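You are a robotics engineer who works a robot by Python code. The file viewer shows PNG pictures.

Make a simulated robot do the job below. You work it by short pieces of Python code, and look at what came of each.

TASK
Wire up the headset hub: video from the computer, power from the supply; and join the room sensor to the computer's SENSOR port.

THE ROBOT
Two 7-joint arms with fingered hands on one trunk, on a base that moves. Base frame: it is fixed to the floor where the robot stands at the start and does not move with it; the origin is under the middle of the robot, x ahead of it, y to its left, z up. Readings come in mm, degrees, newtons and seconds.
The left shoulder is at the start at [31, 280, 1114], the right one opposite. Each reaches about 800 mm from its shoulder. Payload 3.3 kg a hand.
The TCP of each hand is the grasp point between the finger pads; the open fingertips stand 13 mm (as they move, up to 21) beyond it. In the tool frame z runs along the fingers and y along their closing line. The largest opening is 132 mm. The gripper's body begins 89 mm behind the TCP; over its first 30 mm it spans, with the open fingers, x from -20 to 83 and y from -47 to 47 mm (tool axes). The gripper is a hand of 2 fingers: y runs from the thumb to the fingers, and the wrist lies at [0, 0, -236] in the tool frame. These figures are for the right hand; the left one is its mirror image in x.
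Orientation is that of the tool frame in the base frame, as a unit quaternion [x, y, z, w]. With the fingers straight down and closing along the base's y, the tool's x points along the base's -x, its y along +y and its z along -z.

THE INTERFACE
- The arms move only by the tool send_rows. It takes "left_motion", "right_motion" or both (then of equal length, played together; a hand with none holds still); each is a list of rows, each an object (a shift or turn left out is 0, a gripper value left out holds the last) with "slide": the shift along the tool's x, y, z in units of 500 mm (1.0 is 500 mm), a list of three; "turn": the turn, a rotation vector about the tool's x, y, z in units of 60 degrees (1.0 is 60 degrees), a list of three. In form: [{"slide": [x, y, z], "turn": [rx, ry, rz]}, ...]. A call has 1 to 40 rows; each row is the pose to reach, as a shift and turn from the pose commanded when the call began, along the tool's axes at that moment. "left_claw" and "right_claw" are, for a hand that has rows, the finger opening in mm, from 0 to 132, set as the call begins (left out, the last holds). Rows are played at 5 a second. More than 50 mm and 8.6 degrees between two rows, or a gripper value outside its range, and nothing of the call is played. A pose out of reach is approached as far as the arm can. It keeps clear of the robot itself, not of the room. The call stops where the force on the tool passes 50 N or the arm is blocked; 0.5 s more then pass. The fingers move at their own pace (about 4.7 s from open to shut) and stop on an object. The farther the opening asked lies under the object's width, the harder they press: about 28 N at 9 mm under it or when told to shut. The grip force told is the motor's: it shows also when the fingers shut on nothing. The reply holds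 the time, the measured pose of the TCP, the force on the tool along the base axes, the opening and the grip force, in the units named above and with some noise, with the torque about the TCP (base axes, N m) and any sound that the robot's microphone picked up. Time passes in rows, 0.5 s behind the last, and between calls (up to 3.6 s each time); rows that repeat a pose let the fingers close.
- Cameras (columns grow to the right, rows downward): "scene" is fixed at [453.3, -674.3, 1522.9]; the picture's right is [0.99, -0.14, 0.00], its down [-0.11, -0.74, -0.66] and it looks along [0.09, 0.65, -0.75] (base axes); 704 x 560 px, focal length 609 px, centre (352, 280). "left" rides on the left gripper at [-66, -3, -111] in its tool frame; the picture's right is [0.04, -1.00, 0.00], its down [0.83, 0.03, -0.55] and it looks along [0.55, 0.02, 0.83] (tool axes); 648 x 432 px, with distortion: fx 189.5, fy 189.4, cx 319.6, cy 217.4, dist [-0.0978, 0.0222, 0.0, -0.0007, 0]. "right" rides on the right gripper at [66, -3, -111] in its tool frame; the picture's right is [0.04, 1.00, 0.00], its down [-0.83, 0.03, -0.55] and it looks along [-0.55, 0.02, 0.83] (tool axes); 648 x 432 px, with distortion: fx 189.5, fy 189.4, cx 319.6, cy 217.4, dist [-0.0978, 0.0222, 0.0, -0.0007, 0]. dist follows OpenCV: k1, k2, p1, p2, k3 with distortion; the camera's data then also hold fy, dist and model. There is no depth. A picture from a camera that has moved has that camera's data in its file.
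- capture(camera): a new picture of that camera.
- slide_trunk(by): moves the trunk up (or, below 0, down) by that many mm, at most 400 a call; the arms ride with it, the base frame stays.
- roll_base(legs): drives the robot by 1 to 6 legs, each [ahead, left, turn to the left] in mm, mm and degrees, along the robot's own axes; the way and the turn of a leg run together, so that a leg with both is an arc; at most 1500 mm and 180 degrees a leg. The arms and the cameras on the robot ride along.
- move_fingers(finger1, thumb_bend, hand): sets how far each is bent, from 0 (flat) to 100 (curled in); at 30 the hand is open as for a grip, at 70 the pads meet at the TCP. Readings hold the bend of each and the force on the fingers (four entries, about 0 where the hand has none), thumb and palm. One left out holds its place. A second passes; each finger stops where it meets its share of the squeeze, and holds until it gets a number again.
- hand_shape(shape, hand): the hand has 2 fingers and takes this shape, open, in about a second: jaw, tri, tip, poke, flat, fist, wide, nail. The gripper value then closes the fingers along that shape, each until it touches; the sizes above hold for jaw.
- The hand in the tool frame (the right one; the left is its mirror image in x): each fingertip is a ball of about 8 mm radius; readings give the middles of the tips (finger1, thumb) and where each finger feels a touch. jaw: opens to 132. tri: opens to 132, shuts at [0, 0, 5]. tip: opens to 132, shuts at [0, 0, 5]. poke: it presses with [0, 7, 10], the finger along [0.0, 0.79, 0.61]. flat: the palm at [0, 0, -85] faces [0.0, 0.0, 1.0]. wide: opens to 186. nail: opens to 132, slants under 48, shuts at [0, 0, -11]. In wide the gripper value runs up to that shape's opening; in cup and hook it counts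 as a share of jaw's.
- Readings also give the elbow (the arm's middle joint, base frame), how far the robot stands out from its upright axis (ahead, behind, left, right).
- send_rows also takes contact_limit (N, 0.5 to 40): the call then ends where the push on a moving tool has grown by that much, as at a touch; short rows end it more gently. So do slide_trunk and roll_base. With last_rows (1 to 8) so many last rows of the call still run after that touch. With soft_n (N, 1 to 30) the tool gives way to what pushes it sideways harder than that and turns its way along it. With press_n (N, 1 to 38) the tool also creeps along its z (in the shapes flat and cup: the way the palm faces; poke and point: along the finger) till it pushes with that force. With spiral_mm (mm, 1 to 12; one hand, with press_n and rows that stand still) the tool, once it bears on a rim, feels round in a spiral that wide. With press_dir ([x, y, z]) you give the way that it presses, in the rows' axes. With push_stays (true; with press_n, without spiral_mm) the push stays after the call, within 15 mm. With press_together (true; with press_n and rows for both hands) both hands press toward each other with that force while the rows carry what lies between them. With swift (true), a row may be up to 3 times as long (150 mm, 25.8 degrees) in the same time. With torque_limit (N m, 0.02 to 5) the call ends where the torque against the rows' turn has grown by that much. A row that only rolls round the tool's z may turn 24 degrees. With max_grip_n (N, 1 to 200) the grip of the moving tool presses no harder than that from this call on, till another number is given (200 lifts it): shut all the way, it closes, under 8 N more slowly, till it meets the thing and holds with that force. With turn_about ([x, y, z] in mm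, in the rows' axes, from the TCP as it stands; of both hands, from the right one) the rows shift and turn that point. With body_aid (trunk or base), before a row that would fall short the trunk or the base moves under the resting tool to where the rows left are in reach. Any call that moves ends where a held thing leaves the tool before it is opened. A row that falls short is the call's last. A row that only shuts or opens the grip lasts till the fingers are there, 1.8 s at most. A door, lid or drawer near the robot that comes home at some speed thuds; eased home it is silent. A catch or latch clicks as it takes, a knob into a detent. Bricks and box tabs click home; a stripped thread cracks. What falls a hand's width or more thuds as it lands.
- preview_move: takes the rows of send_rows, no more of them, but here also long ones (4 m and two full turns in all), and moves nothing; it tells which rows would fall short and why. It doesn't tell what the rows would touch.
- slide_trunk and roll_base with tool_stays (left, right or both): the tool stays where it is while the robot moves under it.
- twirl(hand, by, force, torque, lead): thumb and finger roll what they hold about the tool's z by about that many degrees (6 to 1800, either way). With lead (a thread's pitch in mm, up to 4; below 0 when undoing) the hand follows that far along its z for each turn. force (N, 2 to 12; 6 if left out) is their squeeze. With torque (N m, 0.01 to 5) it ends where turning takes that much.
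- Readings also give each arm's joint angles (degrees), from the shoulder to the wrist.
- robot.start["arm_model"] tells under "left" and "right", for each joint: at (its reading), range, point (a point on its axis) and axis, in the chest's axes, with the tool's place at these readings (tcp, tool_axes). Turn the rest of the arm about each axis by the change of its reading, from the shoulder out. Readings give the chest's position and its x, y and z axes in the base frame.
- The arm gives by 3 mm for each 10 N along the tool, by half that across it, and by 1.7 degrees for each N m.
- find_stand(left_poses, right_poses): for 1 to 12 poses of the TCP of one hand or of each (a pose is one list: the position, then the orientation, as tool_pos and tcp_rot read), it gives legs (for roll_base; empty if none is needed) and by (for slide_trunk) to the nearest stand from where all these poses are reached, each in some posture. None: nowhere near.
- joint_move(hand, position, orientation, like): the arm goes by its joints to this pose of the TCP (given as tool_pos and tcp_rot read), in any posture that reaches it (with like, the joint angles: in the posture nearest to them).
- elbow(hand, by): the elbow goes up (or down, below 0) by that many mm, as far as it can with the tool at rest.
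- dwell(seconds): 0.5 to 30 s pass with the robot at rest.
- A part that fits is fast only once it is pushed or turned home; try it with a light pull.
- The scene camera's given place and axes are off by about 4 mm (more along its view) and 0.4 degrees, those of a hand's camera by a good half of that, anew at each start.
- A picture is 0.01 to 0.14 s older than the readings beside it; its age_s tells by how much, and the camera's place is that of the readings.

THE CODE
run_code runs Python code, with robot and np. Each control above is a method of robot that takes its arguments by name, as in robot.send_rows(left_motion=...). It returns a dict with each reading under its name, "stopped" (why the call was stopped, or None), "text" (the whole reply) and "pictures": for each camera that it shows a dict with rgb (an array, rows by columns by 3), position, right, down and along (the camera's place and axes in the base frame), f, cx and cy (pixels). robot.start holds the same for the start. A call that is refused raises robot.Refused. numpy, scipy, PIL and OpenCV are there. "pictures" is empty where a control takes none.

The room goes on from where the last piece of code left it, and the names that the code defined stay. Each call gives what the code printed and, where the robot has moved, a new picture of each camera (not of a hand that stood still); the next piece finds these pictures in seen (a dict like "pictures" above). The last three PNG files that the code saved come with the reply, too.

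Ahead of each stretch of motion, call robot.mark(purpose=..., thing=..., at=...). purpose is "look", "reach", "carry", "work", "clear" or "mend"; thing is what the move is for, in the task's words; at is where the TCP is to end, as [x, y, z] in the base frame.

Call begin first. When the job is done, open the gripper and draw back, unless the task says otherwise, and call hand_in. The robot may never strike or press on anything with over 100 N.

Request:
begin()

```text
The code runs in /workdir/runs/start0.
t: 0.0
left_tool_pos: [343.8, 39.2, 1071.4]
left_tcp_rot: [0.0, 1.0, 0.0, 0.0]
left_contact_force: [0.6, -0.9, -0.4]
left_torque: [-0.02, 0.0, 0.01]
left_opening: 131.9
left_grip_force: 0.1
left_shape: jaw
left_bend: [30.0, 30.0]
left_finger forces: [0.0, 0.0, 0.0, 0.0, 0.0, 0.0]
left_fingertips: [[-0.1, 73.8, 6.1], [0.3, -75.7, 5.3]]
left_joint angles: [146.2, -7.7, -106.4, 75.2, -83.6, 56.7, -101.9]
left_elbow: [209.0, 213.6, 1338.1]
right_tool_pos: [314.6, -262.2, 1089.1]
right_tcp_rot: [0.0, 1.0, 0.0, -0.002]
right_contact_force: [-1.0, 1.4, 0.0]
right_torque: [0.04, -0.05, 0.0]
right_opening: 131.7
right_grip_force: 0.1
right_shape: jaw
right_bend: [30.0, 30.0]
right_finger forces: [0.0, 0.0, 0.0, 0.0, 0.1, 0.1]
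right_fingertips: [[0.3, 74.1, 4.7], [0.5, -74.1, 5.1]]
right_joint angles: [161.0, 29.1, -120.7, 107.7, -83.7, 56.1, 65.3]
right_elbow: [142.6, -400.0, 1354.6]
trunk travel left (down, up): [-396.0, 365.0]
robot x, y, heading: [-0.4, -0.1, 0.1]
stands out: [435.0, 280.0, 337.0, 471.0]
chest position: [14.4, -1.4, 1114.0]
chest axes: [[0.9984, 0.0001, -0.057], [0.0, 1.0, 0.0012], [0.057, -0.0012, 0.9984]]
at 0 s; pictures: scene, right, left
```

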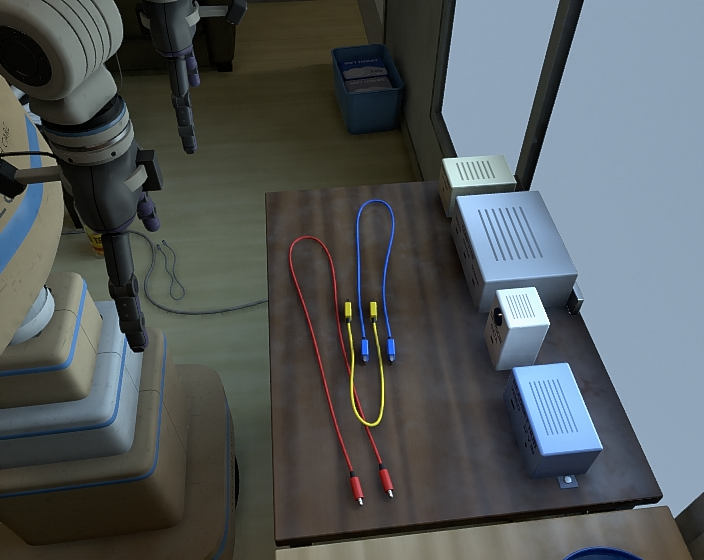

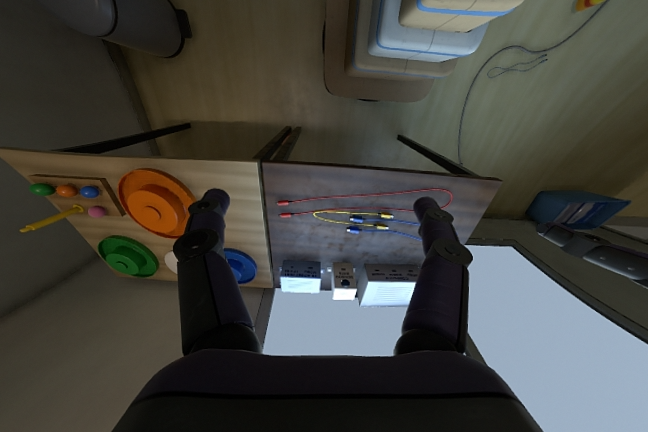

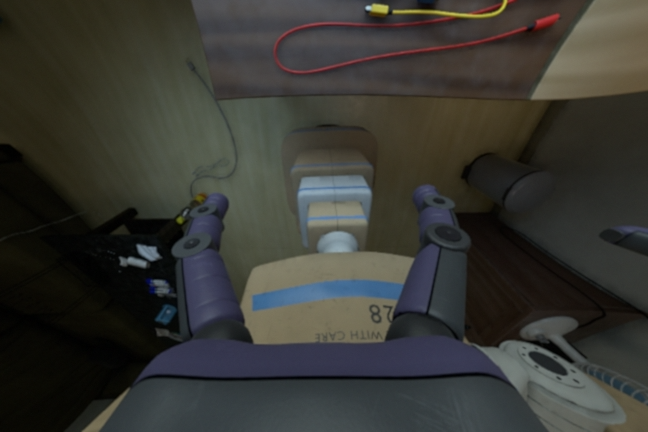

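```python
import numpy as np, cv2
from PIL import Image
print(robot.start.keys())
print(robot.start['arm_model'])
P=robot.start['pictures']
for k,v in P.items():
    print(k,{a:b for a,b in v.items() if a!='rgb'})
def crop(p,box,s,name):
    im=Image.fromarray(p['rgb'] if isinstance(p,dict) else p).crop(box)
    im=im.resize((int(im.width*s),int(im.height*s)),Image.BICUBIC)
    im.save(name)
crop(P['scene'],(420,140,640,500),4,'a.png')
crop(P['scene'],(270,180,430,520),4,'b.png')
crop(P['right'],(260,170,460,320),6,'c.png')
```

```text
dict_keys(['stopped', 'text', 't', 'left_tool_pos', 'left_tcp_rot', 'left_contact_force', 'left_torque', 'left_opening', 'left_grip_force', 'left_shape', 'left_bend', 'left_finger forces', 'left_fingertips', 'left_joint angles', 'left_elbow', 'right_tool_pos', 'right_tcp_rot', 'right_contact_force', 'right_torque', 'right_opening', 'right_grip_force', 'right_shape', 'right_bend', 'right_finger forces', 'right_fingertips', 'right_joint angles', 'right_elbow', 'trunk travel left (down, up)', 'robot x, y, heading', 'stands out', 'chest position', 'chest axes', 'pictures', 'arm_model'])
{'left': {'at': [146.22, -7.69, -106.44, 75.22, -83.6, 56.65, -101.89], 'range': [[-66.0, 170.0], [-23.0, 147.0], [-147.0, 147.0], [2.0, 144.0], [-84.0, 84.0], [-115.0, 115.0], [-172.0, 172.0]], 'point': [[16.4, 215.5, 0.5], [16.4, 281.6, 0.5], [64.3, 270.0, 72.6], [180.8, 216.0, 233.5], [253.8, 30.4, 249.4], [313.8, 42.6, 214.0], [317.0, 42.5, 159.1]], 'axis': [[-0.0001, -1.0, 0.0012], [-0.833, 0.0007, 0.5533], [-0.5483, 0.1328, -0.8256], [0.8199, 0.2797, -0.4995], [-0.4882, -0.1141, -0.8652], [-0.2057, 0.9785, -0.013], [-0.0584, 0.0009, 0.9983]], 'slides': [False, False, False, False, False, False, False], 'tcp': [327.6, 42.4, -22.0], 'tool_axes': [[-0.9983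, -0.0001, -0.0584], [0.0, 1.0, -0.0009], [0.0584, -0.0009, -0.9983]]}, 'right': {'at': [161.01, 29.06, -120.67, 107.74, -83.7, 56.13, 65.26], 'range': [[-66.0, 170.0], [-23.0, 147.0], [-147.0, 147.0], [2.0, 144.0], [-84.0, 84.0], [-115.0, 115.0], [-172.0, 172.0]], 'point': [[16.4, -212.8, 1.1], [16.4, -278.9, 1.1], [41.0, -321.2, 73.5], [116.0, -398.7, 248.8], [228.3, -234.2, 266.5], [283.9, -258.9, 230.3], [287.1, -259.0, 175.4]], 'axis': [[-0.0001, -1.0, 0.0012], [0.9466, -0.0005, -0.3225], [0.2818, -0.4847, 0.828], [-0.7343, 0.4465, 0.5113], [0.4567, -0.2324, 0.8587], [0.4187, 0.9078, 0.023], [0.0583, -0.0015, -0.9983]], 'slides': [False, False, False, False, False, False, False], 'tcp': [297.7, -259.3, -5.7], 'tool_axes': [[-0.9983, 0.0009, -0.0583], [0.001, 1.0, -0.0015], [0.0583, -0.0015, -0.9983]]}}
scene {'position': array([ 453.3, -674.3, 1522.9]), 'right': array([ 0.9901, -0.1404,  0.    ]), 'down': array([-0.1053, -0.7428, -0.6612]), 'along': array([ 0.0928,  0.6546, -0.7502]), 'f': 609.3, 'cx': 352.0, 'cy': 280.0, 'age_s': 0.086}
right {'position': array([ 248.1, -264.4, 1200.5]), 'right': array([-4.040e-02,  9.992e-01,  8.000e-04]), 'down': array([0.8339, 0.0332, 0.551 ]), 'along': array([ 0.5505,  0.0229, -0.8346]), 'f': 189.5, 'cx': 319.6, 'cy': 217.4, 'fy': 189.4, 'dist': array([-0.0978,  0.0222,  0.    , -0.0007,  0.    ]), 'model': 'radial', 'age_s': 0.105}
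left {'position': array([ 410.5,   37.3, 1181.7]), 'right': array([-4.130e-02, -9.992e-01,  1.000e-04]), 'down': array([-0.8309,  0.0344,  0.5553]), 'along': array([-0.5549,  0.0229, -0.8317]), 'f': 189.5, 'cx': 319.6, 'cy': 217.4, 'fy': 189.4, 'dist': array([-0.0978,  0.0222,  0.    , -0.0007,  0.    ]), 'model': 'radial', 'age_s': 0.091}
at 0 s; pictures: a.png, b.png, c.png
```

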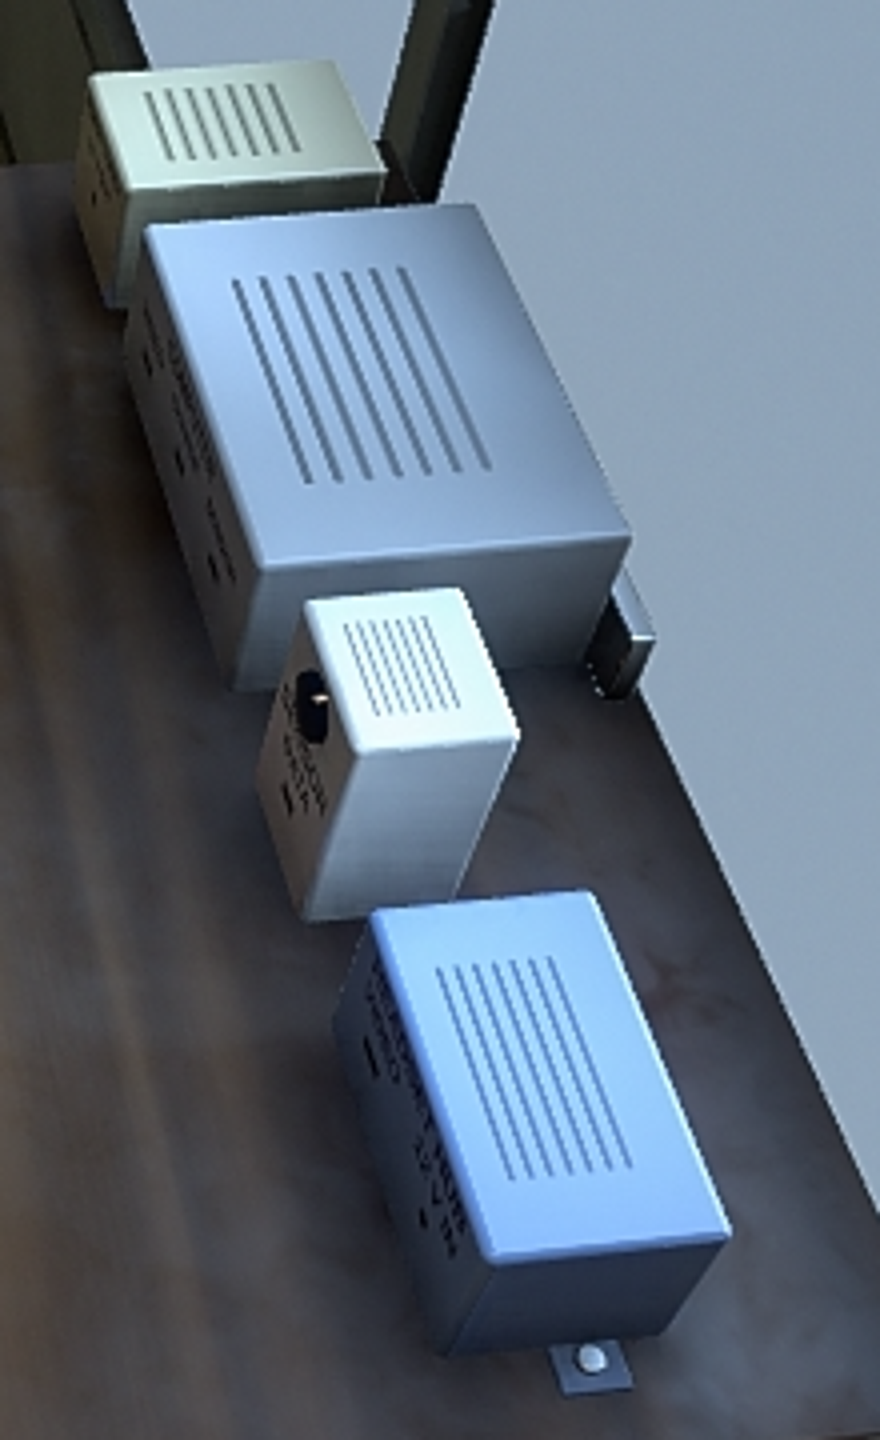

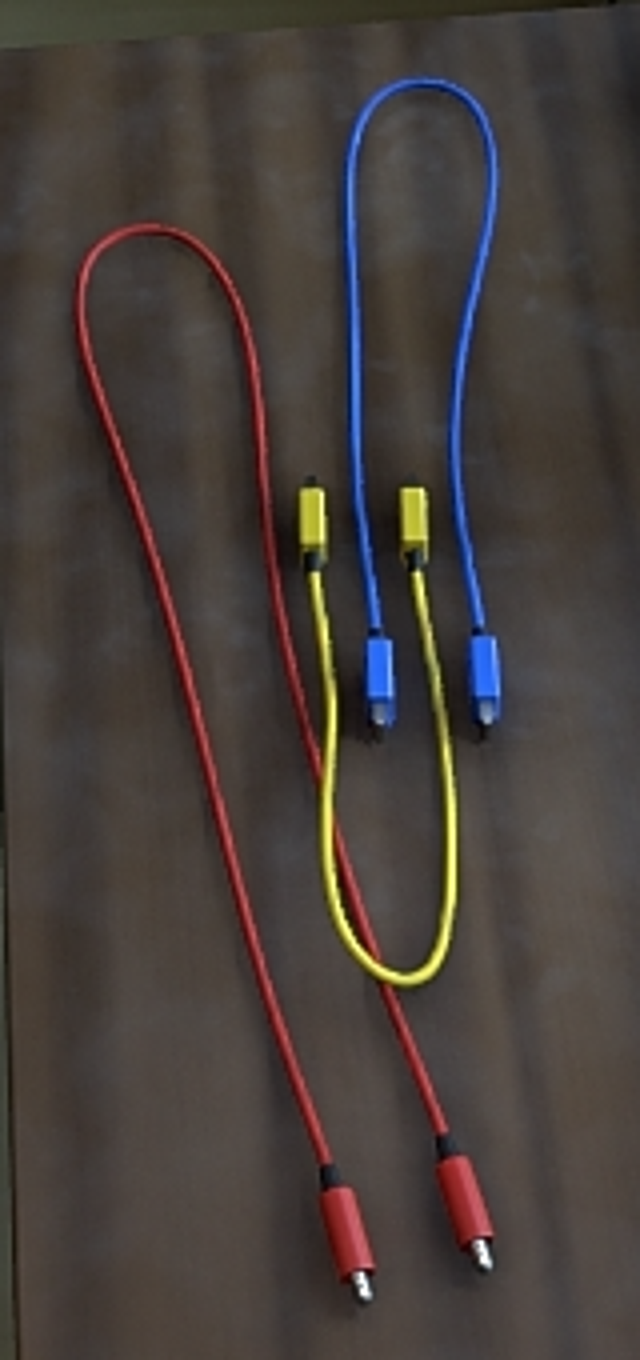

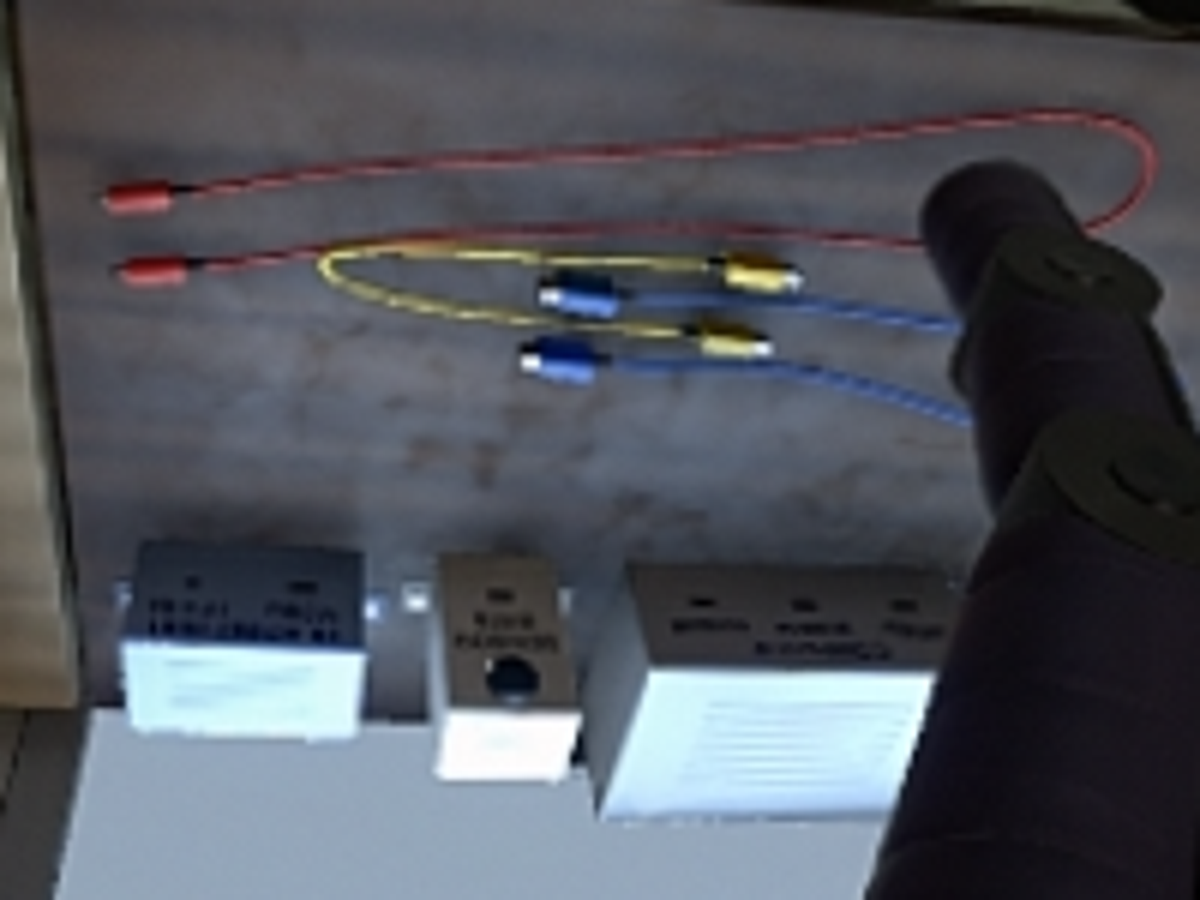

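```python
from scipy.spatial.transform import Rotation as Rot
def cap(cam,n=1):
    ps=[robot.capture(camera=cam)['pictures'][cam] for i in range(n)]
    p=dict(ps[-1]); p['rgb']=np.mean([q['rgb'].astype(float) for q in ps],0).round().astype(np.uint8)
    for k in ('position','right','down','along'): p[k]=np.mean([q[k] for q in ps],0)
    return p
def Kd(p):
    K=np.array([[p['f'],0,p['cx']],[0,p.get('fy',p['f']),p['cy']],[0,0,1.]])
    return K,np.array(p.get('dist',np.zeros(5)),float)
def Rc(p):
    M=np.array([p['right'],p['down'],p['along']]).T
    U,_,V=np.linalg.svd(M); return U@V
def ray(p,u,v):
    K,d=Kd(p)
    x=cv2.undistortPointsIter(np.array([[[u,v]]],float),K,d,None,None,(3,100,1e-9))[0,0]
    r=Rc(p)@np.array([x[0],x[1],1.]); return np.array(p['position'],float),r/np.linalg.norm(r)
def proj(p,X):
    K,d=Kd(p); X=np.atleast_2d(np.array(X,float))
    Y=(X-p['position'])@Rc(p)
    return cv2.projectPoints(Y,np.zeros(3),np.zeros(3),K,d)[0][:,0]
def onz(p,u,v,z):
    o,r=ray(p,u,v); return o+r*(z-o[2])/r[2]
def onx(p,u,v,x):
    o,r=ray(p,u,v); return o+r*(x-o[0])/r[0]
def tri(*obs):
    A=np.zeros((3,3));b=np.zeros(3);rs=[]
    for p,u,v in obs:
        o,r=ray(p,u,v);M=np.eye(3)-np.outer(r,r);A+=M;b+=M@o;rs.append((o,M))
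    X=np.linalg.solve(A,b)
    return X.round(1),[round(float(np.linalg.norm(M@(X-o))),1) for o,M in rs]
S0=cap('scene',10);R0=cap('right',10);L0=cap('left',6)
print('red1',tri((S0,270+347/4,180+1232/4),(R0,260+140/6,170+198/6)))
print('red2',tri((S0,270+466/4,180+1200/4),(R0,260+155/6,170+270/6)))
print('blue1',tri((S0,270+380/4,180+675/4),(R0,260+585/6,170+295/6)))
print('blue2',tri((S0,270+486/4,180+675/4),(R0,260+565/6,170+362/6)))
print('y1',tri((S0,270+313/4,180+522/4),(R0,260+755/6,170+275/6)))
print('y2',tri((S0,270+414/4,180+522/4),(R0,260+730/6,170+340/6)))
print('corner',tri((S0,265,193),(R0,502,179)))
print('corner',tri((S0,275,541),(R0,261,162)))
print('hub top front right',tri((S0,420+490/4,140+1260/4),(R0,260+122/6,170+640/6)))
print('hub top front left',tri((S0,420+372/4,140+910/4),(R0,260+364/6,170+650/6)))
print('hub bot front right',tri((S0,420+445/4,140+1358/4),(R0,260+143/6,170+541/6)))
print('sens top front right',tri((S0,420+355/4,140+752/4),(R0,260+445/6,170+712/6)))
print('sens top front left',tri((S0,420+305/4,140+600/4),(R0,260+580/6,170+712/6)))
print('comp top front right',tri((S0,420+260/4,140+568/4),(R0,260+650/6,170+668/6)))
crop(S0,(335,290,405,375),12,'a.png')
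crop(S0,(430,150,580,490),4,'b.png')
crop(L0,(340,0,460,40),10,'c.png')
```

```text
red1 (array([ 505.4, -354.3,  743.2]), [0.7, 0.7])
red2 (array([ 545.6, -349.3,  742.8]), [0.1, 0.1])
blue1 (array([ 548.8, -141.7,  748.3]), [0.7, 0.7])
blue2 (array([ 589.8, -145.9,  747. ]), [0.0, 0.0])
y1 (array([534.2, -61.1, 746.5]), [0.4, 0.4])
y2 (array([575.7, -63.3, 742.6]), [0.7, 0.7])
corner (array([412. , 277.5, 719.4]), [3.1, 3.1])
corner (array([ 394.5, -404.5,  736. ]), [0.1, 0.1])
hub top front right (array([ 737.8, -370.3,  806.7]), [1.4, 1.4])
hub top front left (array([ 741.1, -241. ,  806.7]), [0.4, 0.4])
hub bot front right (array([ 740.2, -370.5,  732.5]), [1.4, 1.4])
sens top front right (array([ 740.4, -200.2,  844.9]), [0.7, 0.7])
sens top front left (array([ 744.6, -129.1,  841.5]), [0.1, 0.1])
comp top front right (array([745. , -86.7, 812.3]), [0.5, 0.5])
at 0 s; pictures: a.png, b.png, c.png
```

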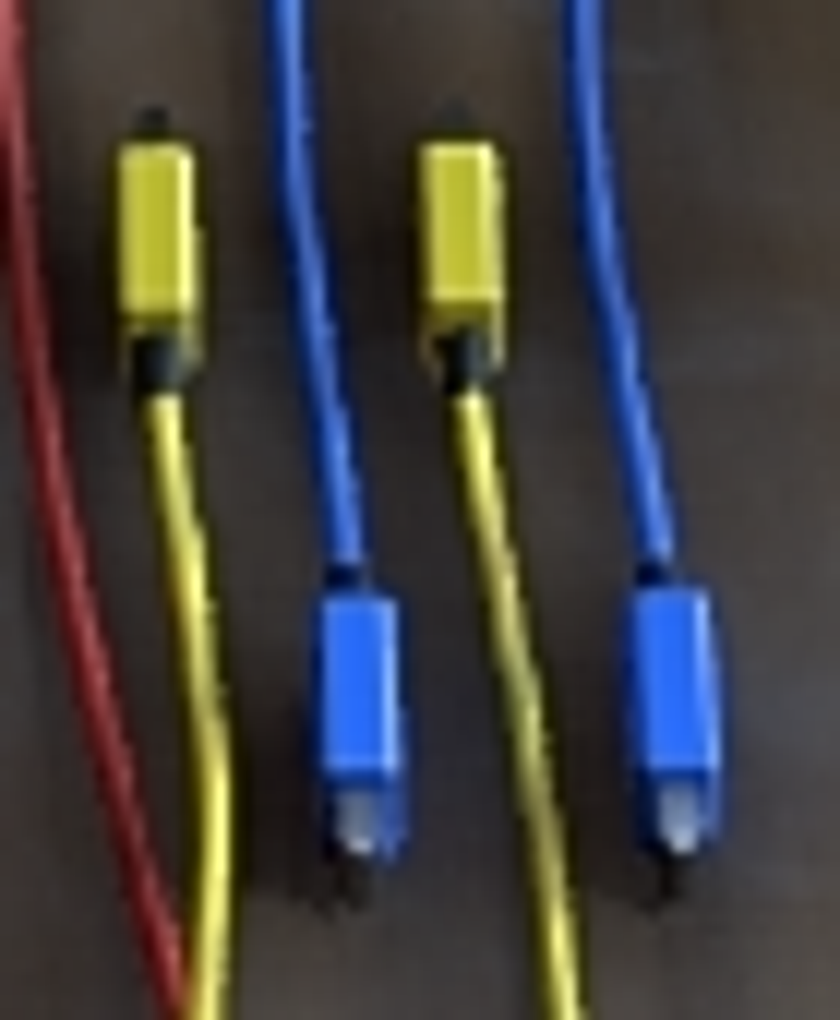

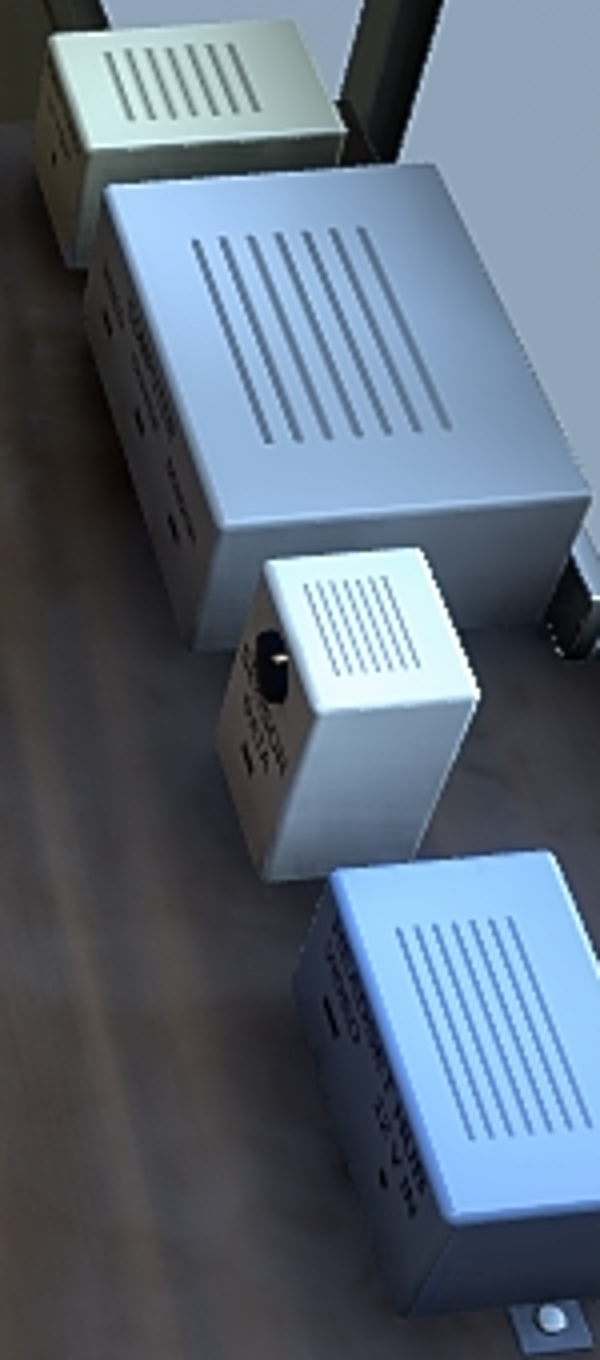

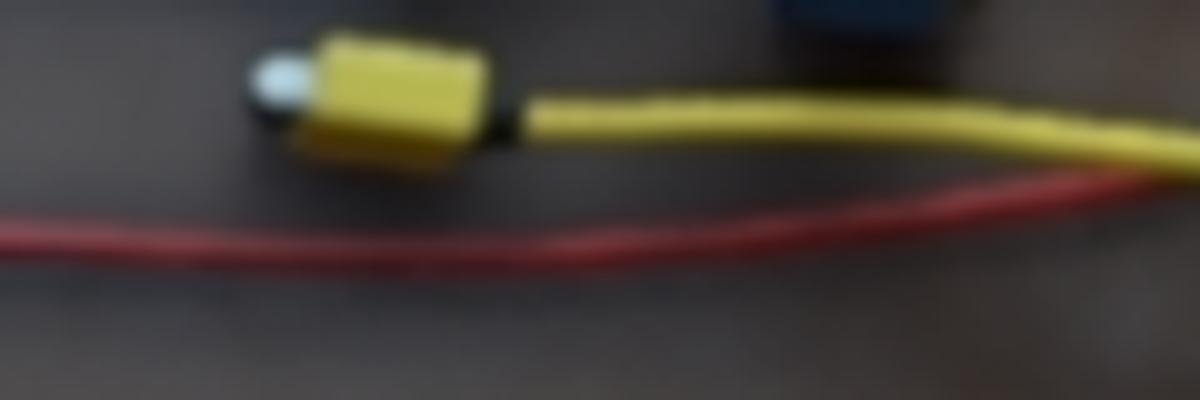

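```python
ports={'hub12':((525.75,445),(260+192/6,170+582/6)),'hubV':((513,404),(260+302/6,170+587/6)),'sens':((492,340.5),(260+500/6,170+595/6)),
'c1':((473.5,281.5),(260+703/6,170+602/6)),'c2':((465,255),(260+805/6,170+605/6)),'c3':((457,230.5),(260+905/6,170+606/6))}
for k,(a,b) in ports.items(): print(k,tri((S0,a[0]-.5,a[1]-.5),(R0,b[0]-.5,b[1]-.5)),onx(S0,a[0]-.5,a[1]-.5,742).round(1))
print('supply',onx(S0,443,189,745))
def rect(p,o,eu,ev,w,h,s,gain=1,gamma=1):
    uu,vv=np.meshgrid(np.arange(int(w*s))/s,np.arange(int(h*s))/s)
    X=np.array(o,float)+uu[...,None]*np.array(eu,float)+vv[...,None]*np.array(ev,float)
    K,d=Kd(p);Y=(X-p['position'])@Rc(p)
    x=Y[...,0]/Y[...,2];y=Y[...,1]/Y[...,2];r2=x*x+y*y
    k=1+d[0]*r2+d[1]*r2*r2+d[4]*r2**3
    xd=x*k+2*d[2]*x*y+d[3]*(r2+2*x*x);yd=y*k+d[2]*(r2+2*y*y)+2*d[3]*x*y
    mu=(K[0,0]*xd+K[0,2]).astype(np.float32);mv=(K[1,1]*yd+K[1,2]).astype(np.float32)
    mu[Y[...,2]<=0]=-10
    im=cv2.remap(p['rgb'],mu,mv,cv2.INTER_CUBIC)
    return (np.clip(gain*(im/255.)**gamma,0,1)*255).astype(np.uint8)
a=rect(S0,(742,300,860),(0,-1,0),(0,0,-1),700,130,2.2,1.2,.7)
b=rect(R0,(742,300,860),(0,-1,0),(0,0,-1),700,130,2.2,1.2,.7)
Image.fromarray(np.vstack([a,b])).save('a.png')
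a=rect(S0,(900,320,742),(0,-1,0),(-1,0,0),760,520,2,1.2,.8)
Image.fromarray(a).save('b.png')
```

```text
hub12 (array([ 734.2, -337.9,  767.6]), [0.5, 0.5]) [ 742.  -328.6  747.8]
hubV (array([ 736.4, -276.3,  767.4]), [1.1, 1.1]) [ 742.  -268.5  754.6]
sens (array([ 739.9, -165. ,  766.1]), [0.6, 0.6]) [ 742.  -161.3  761.5]
c1 (array([743.6, -46.6, 766.6]), [1.6, 1.6]) [742.  -50.  773.1]
c2 (array([745.8,  14.8, 766.1]), [1.5, 1.5]) [742.    5.9 778. ]
c3 (array([748.3,  77.4, 764.3]), [1.4, 1.4]) [742.   61.6 782.2]
supply [745.         172.75797019 781.78754321]
at 0 s; pictures: a.png, b.png
```

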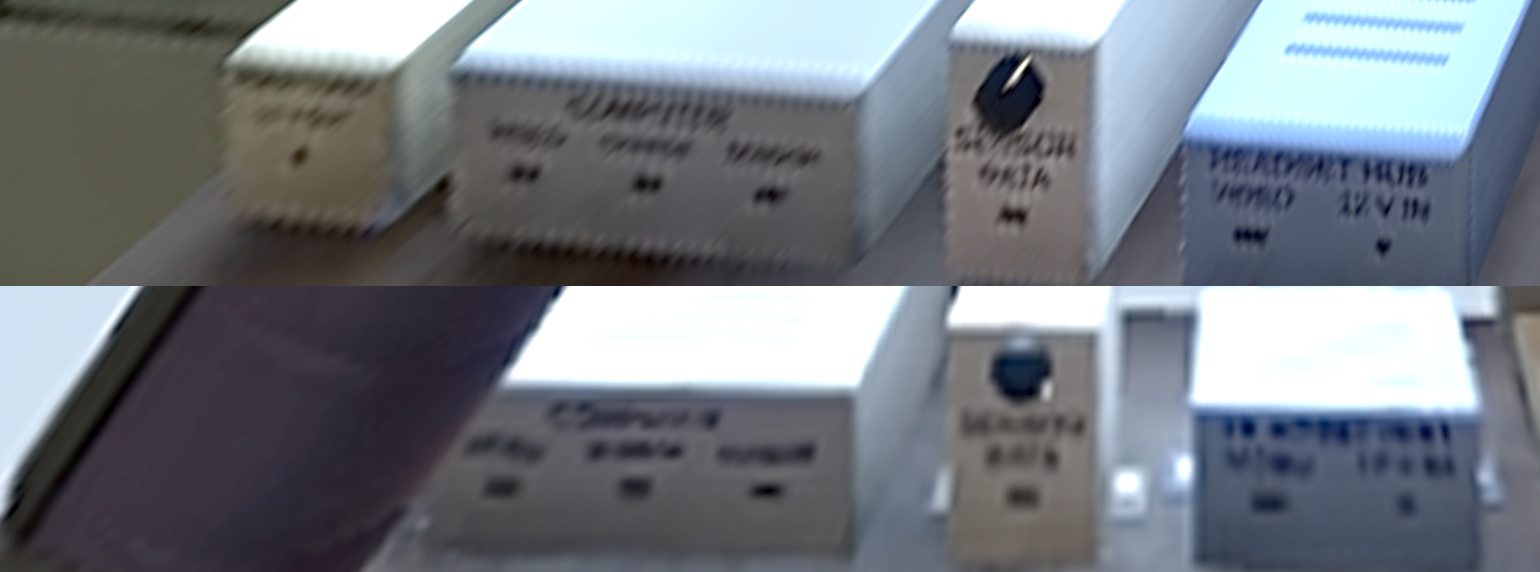

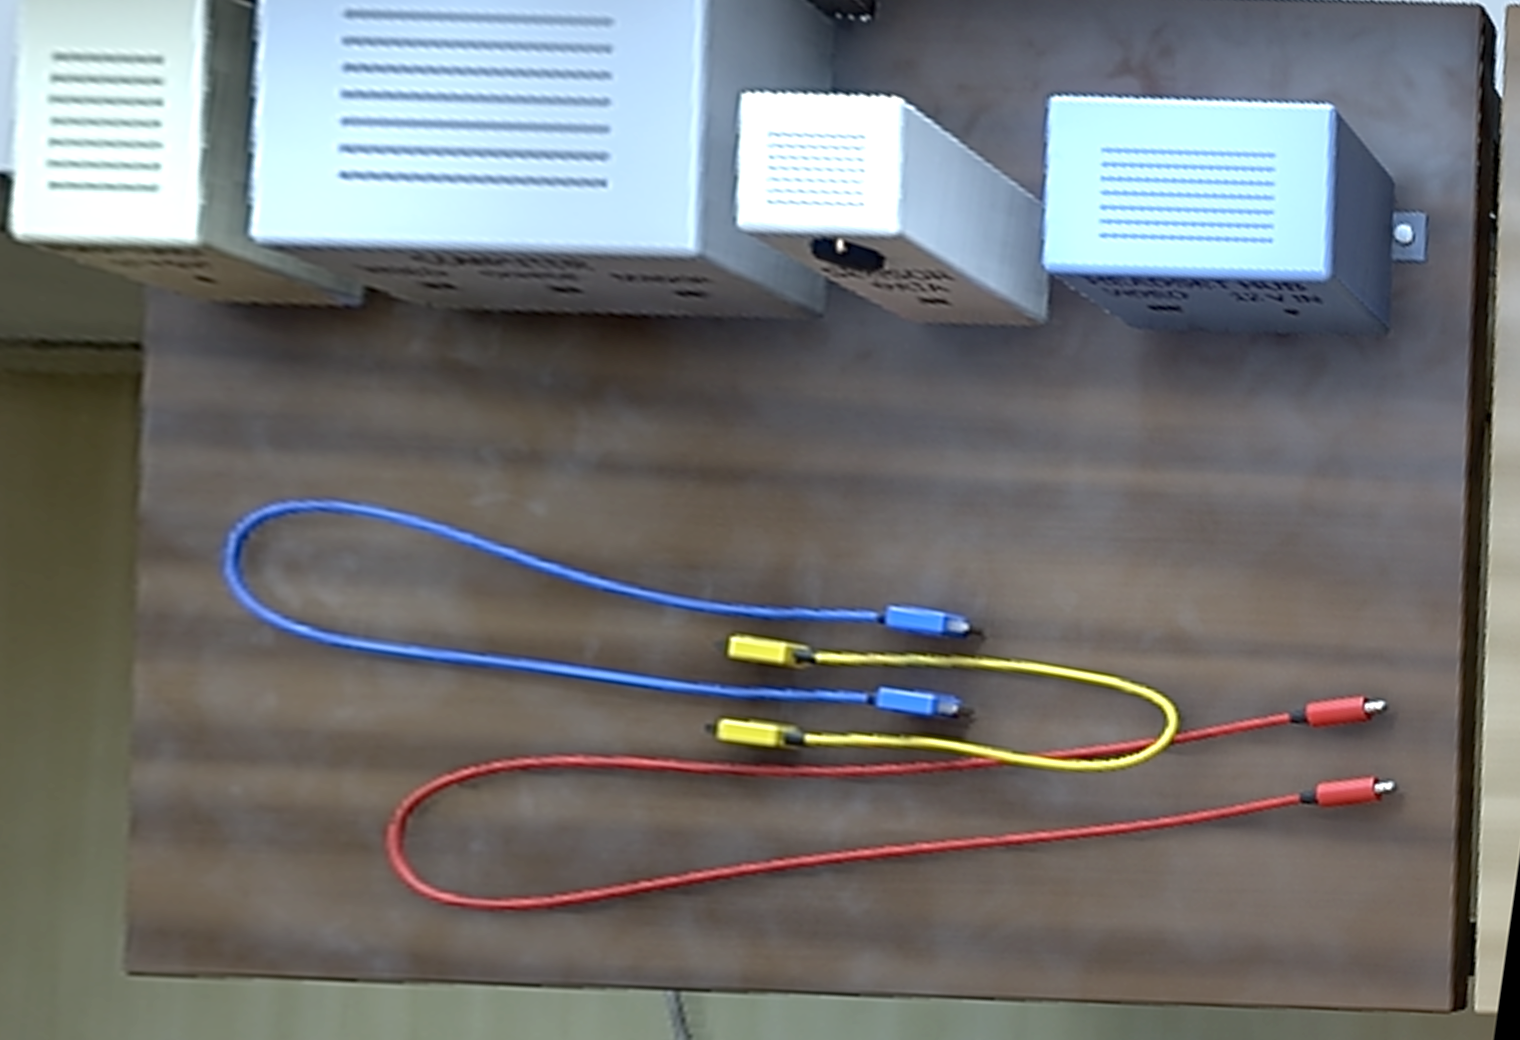

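```python
def bright(p,g=.6,gain=1.1):
    im=p['rgb'] if isinstance(p,dict) else p
    return (np.clip(gain*(im/255.)**g,0,1)*255).astype(np.uint8)
crop(bright(S0),(0,0,260,370),4,'a.png')
crop(bright(R0),(140,160,520,432),4,'b.png')
crop(bright(L0),(140,160,520,432),4,'c.png')
```

```text
at 0 s; pictures: a.png, b.png, c.png
```

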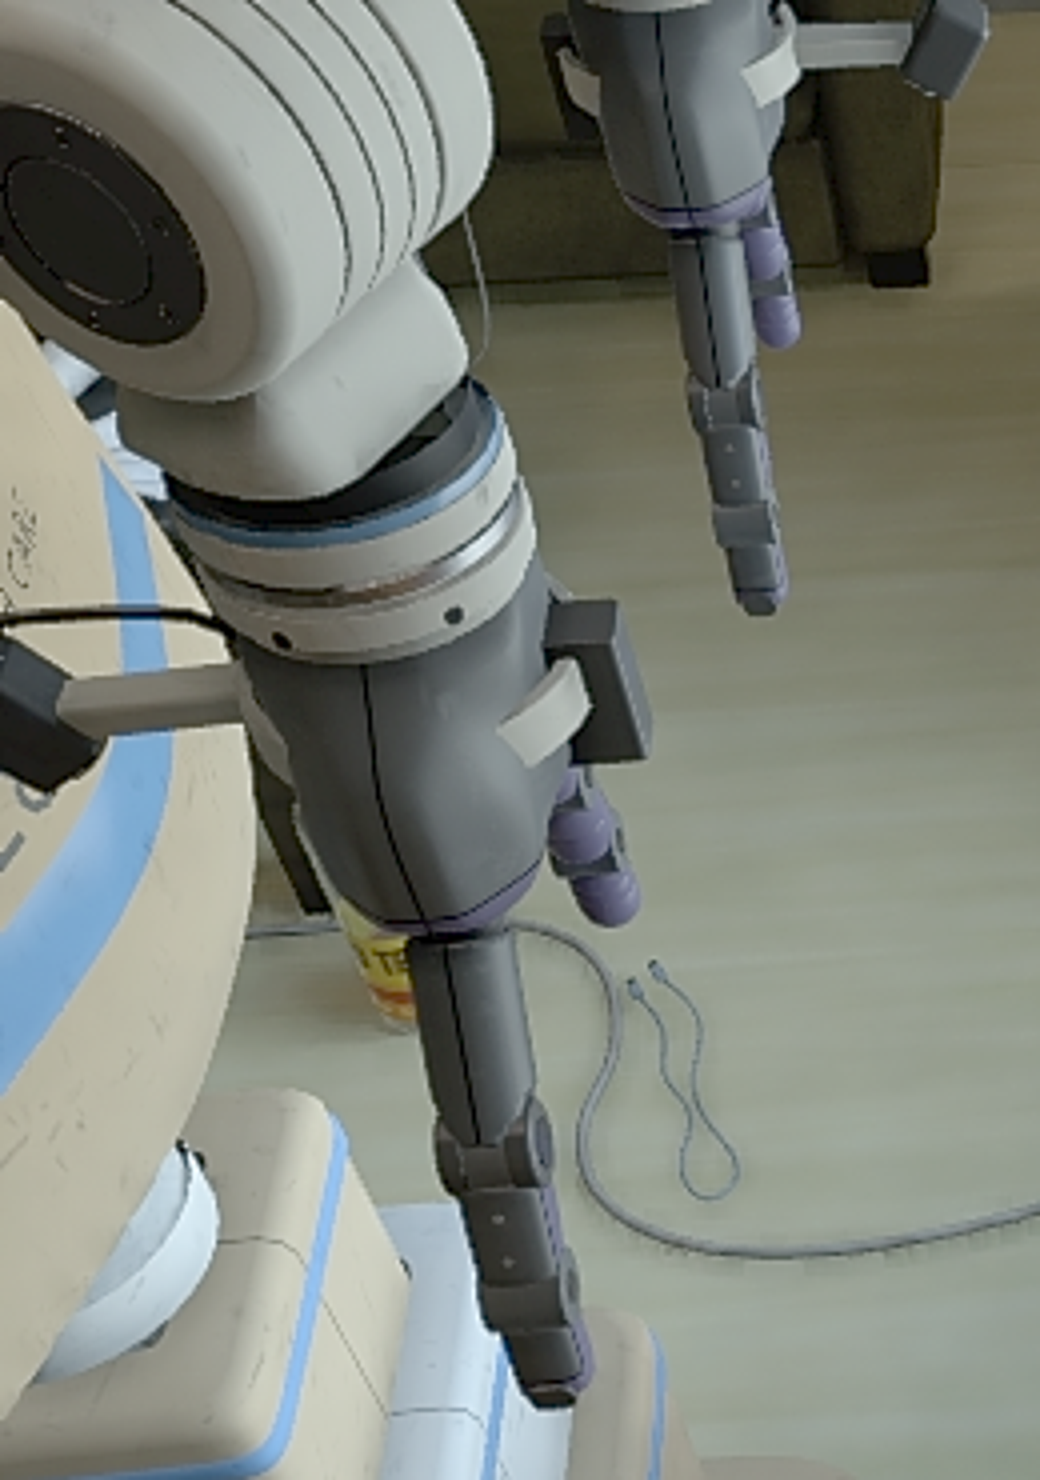

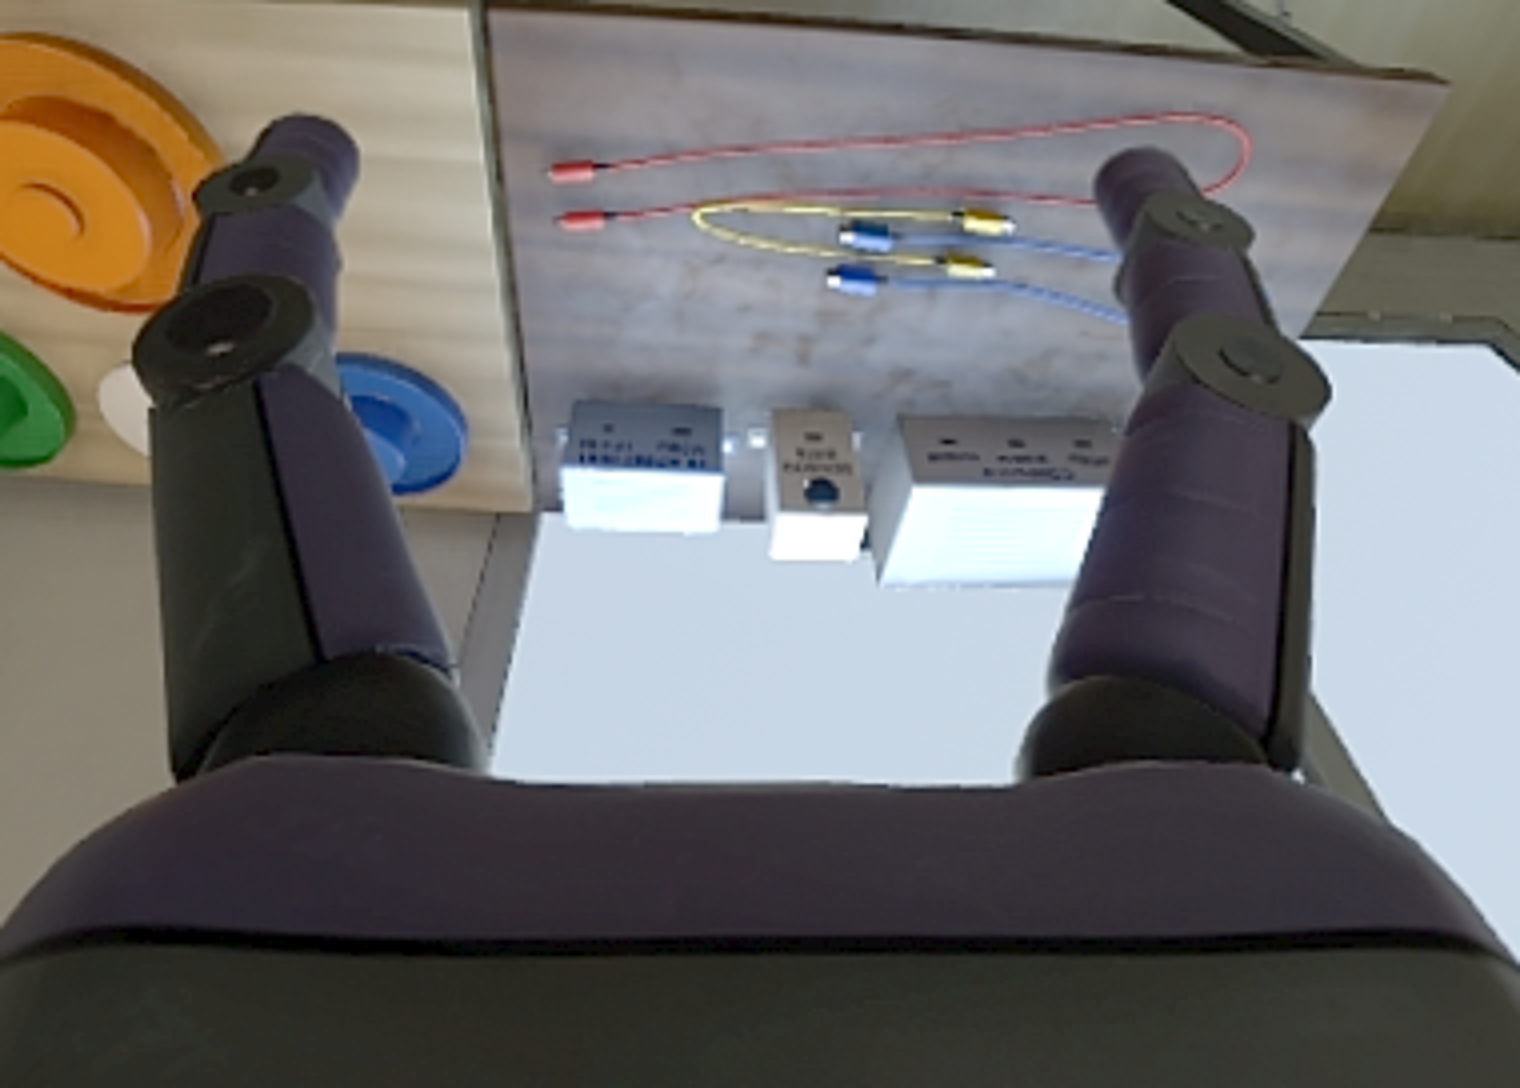

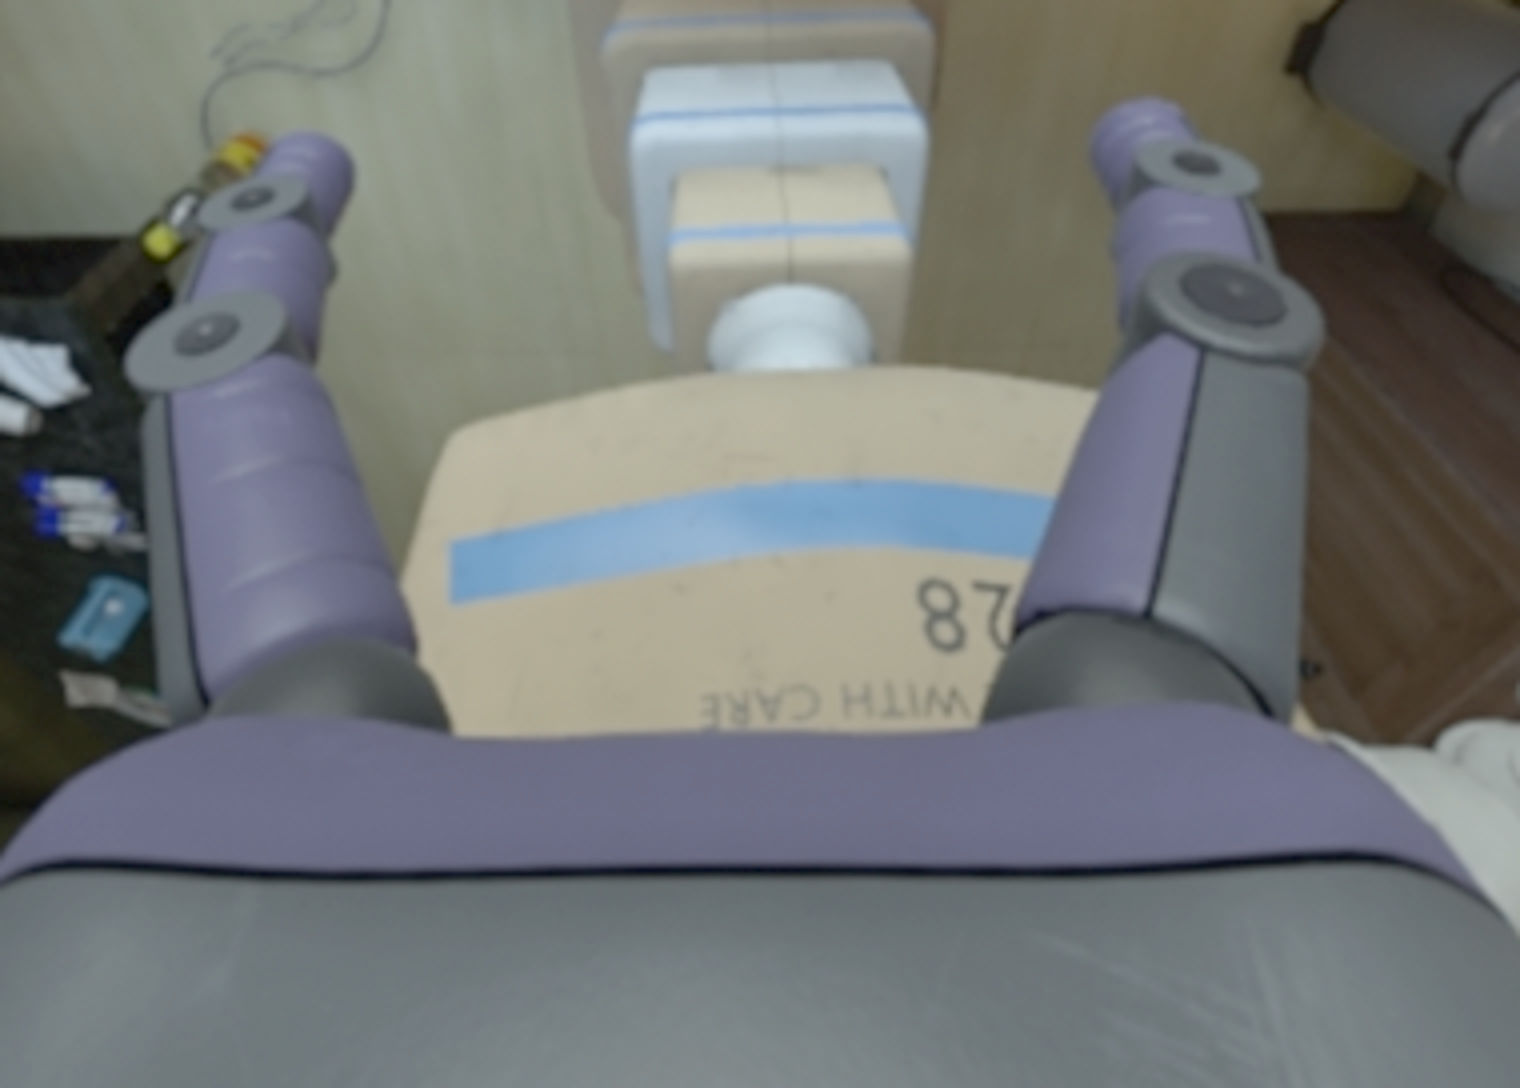

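```python
crop(bright(R0),(230,0,530,200),4,'a.png')
crop(bright(L0),(200,80,460,280),4,'b.png')
crop(bright(S0),(0,250,300,560),4,'c.png')
def ori(yaw,tilt=0,roll=0):
    # plug axis heading yaw; hand leaned back by tilt; roll about the plug axis
    return Rot.from_euler('z',yaw,degrees=True)*Rot.from_euler('x',roll,degrees=True)*Rot.from_euler('y',-tilt,degrees=True)*Rot.from_quat([0,1,0,0])
print(ori(0,25).as_matrix().round(2))
def pose(p,R): return [float(x) for x in p]+[float(x) for x in R.as_quat()]
for T in (20,30):
    poses=[pose([590,-146,748],ori(-93,T)),pose([505,-354,748],ori(-83,T)),pose([534,-61,748],ori(88,T)),pose([576,-63,748],ori(88,T)),pose([718,-338,770],ori(-2,T)),pose([735,195,770],ori(-2,T)),pose([730,77,770],ori(-2,T))]
    r=robot.find_stand(right_poses=poses); print(T,r['text'])
print('leg feet',onz(R0,400,137,0),onz(R0,289,128,0),onz(R0,299,128,0))
```

```text
[[-0.91  0.    0.42]
 [ 0.    1.    0.  ]
 [-0.42  0.   -0.91]]
20 legs: [[75.0, 75.0, 0.0], [0.0, 0.0, 60.0]]
by: 0.0
30 legs: [[75.0, 150.0, 0.0], [0.0, 0.0, 30.0]]
by: -100.0
leg feet [433.03725359 235.10583364   0.        ] [ 415.95935952 -436.94016071    0.        ] [ 414.20593908 -377.9220145     0.        ]
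at 0 s; pictures: scene, a.png, b.png, c.png
```

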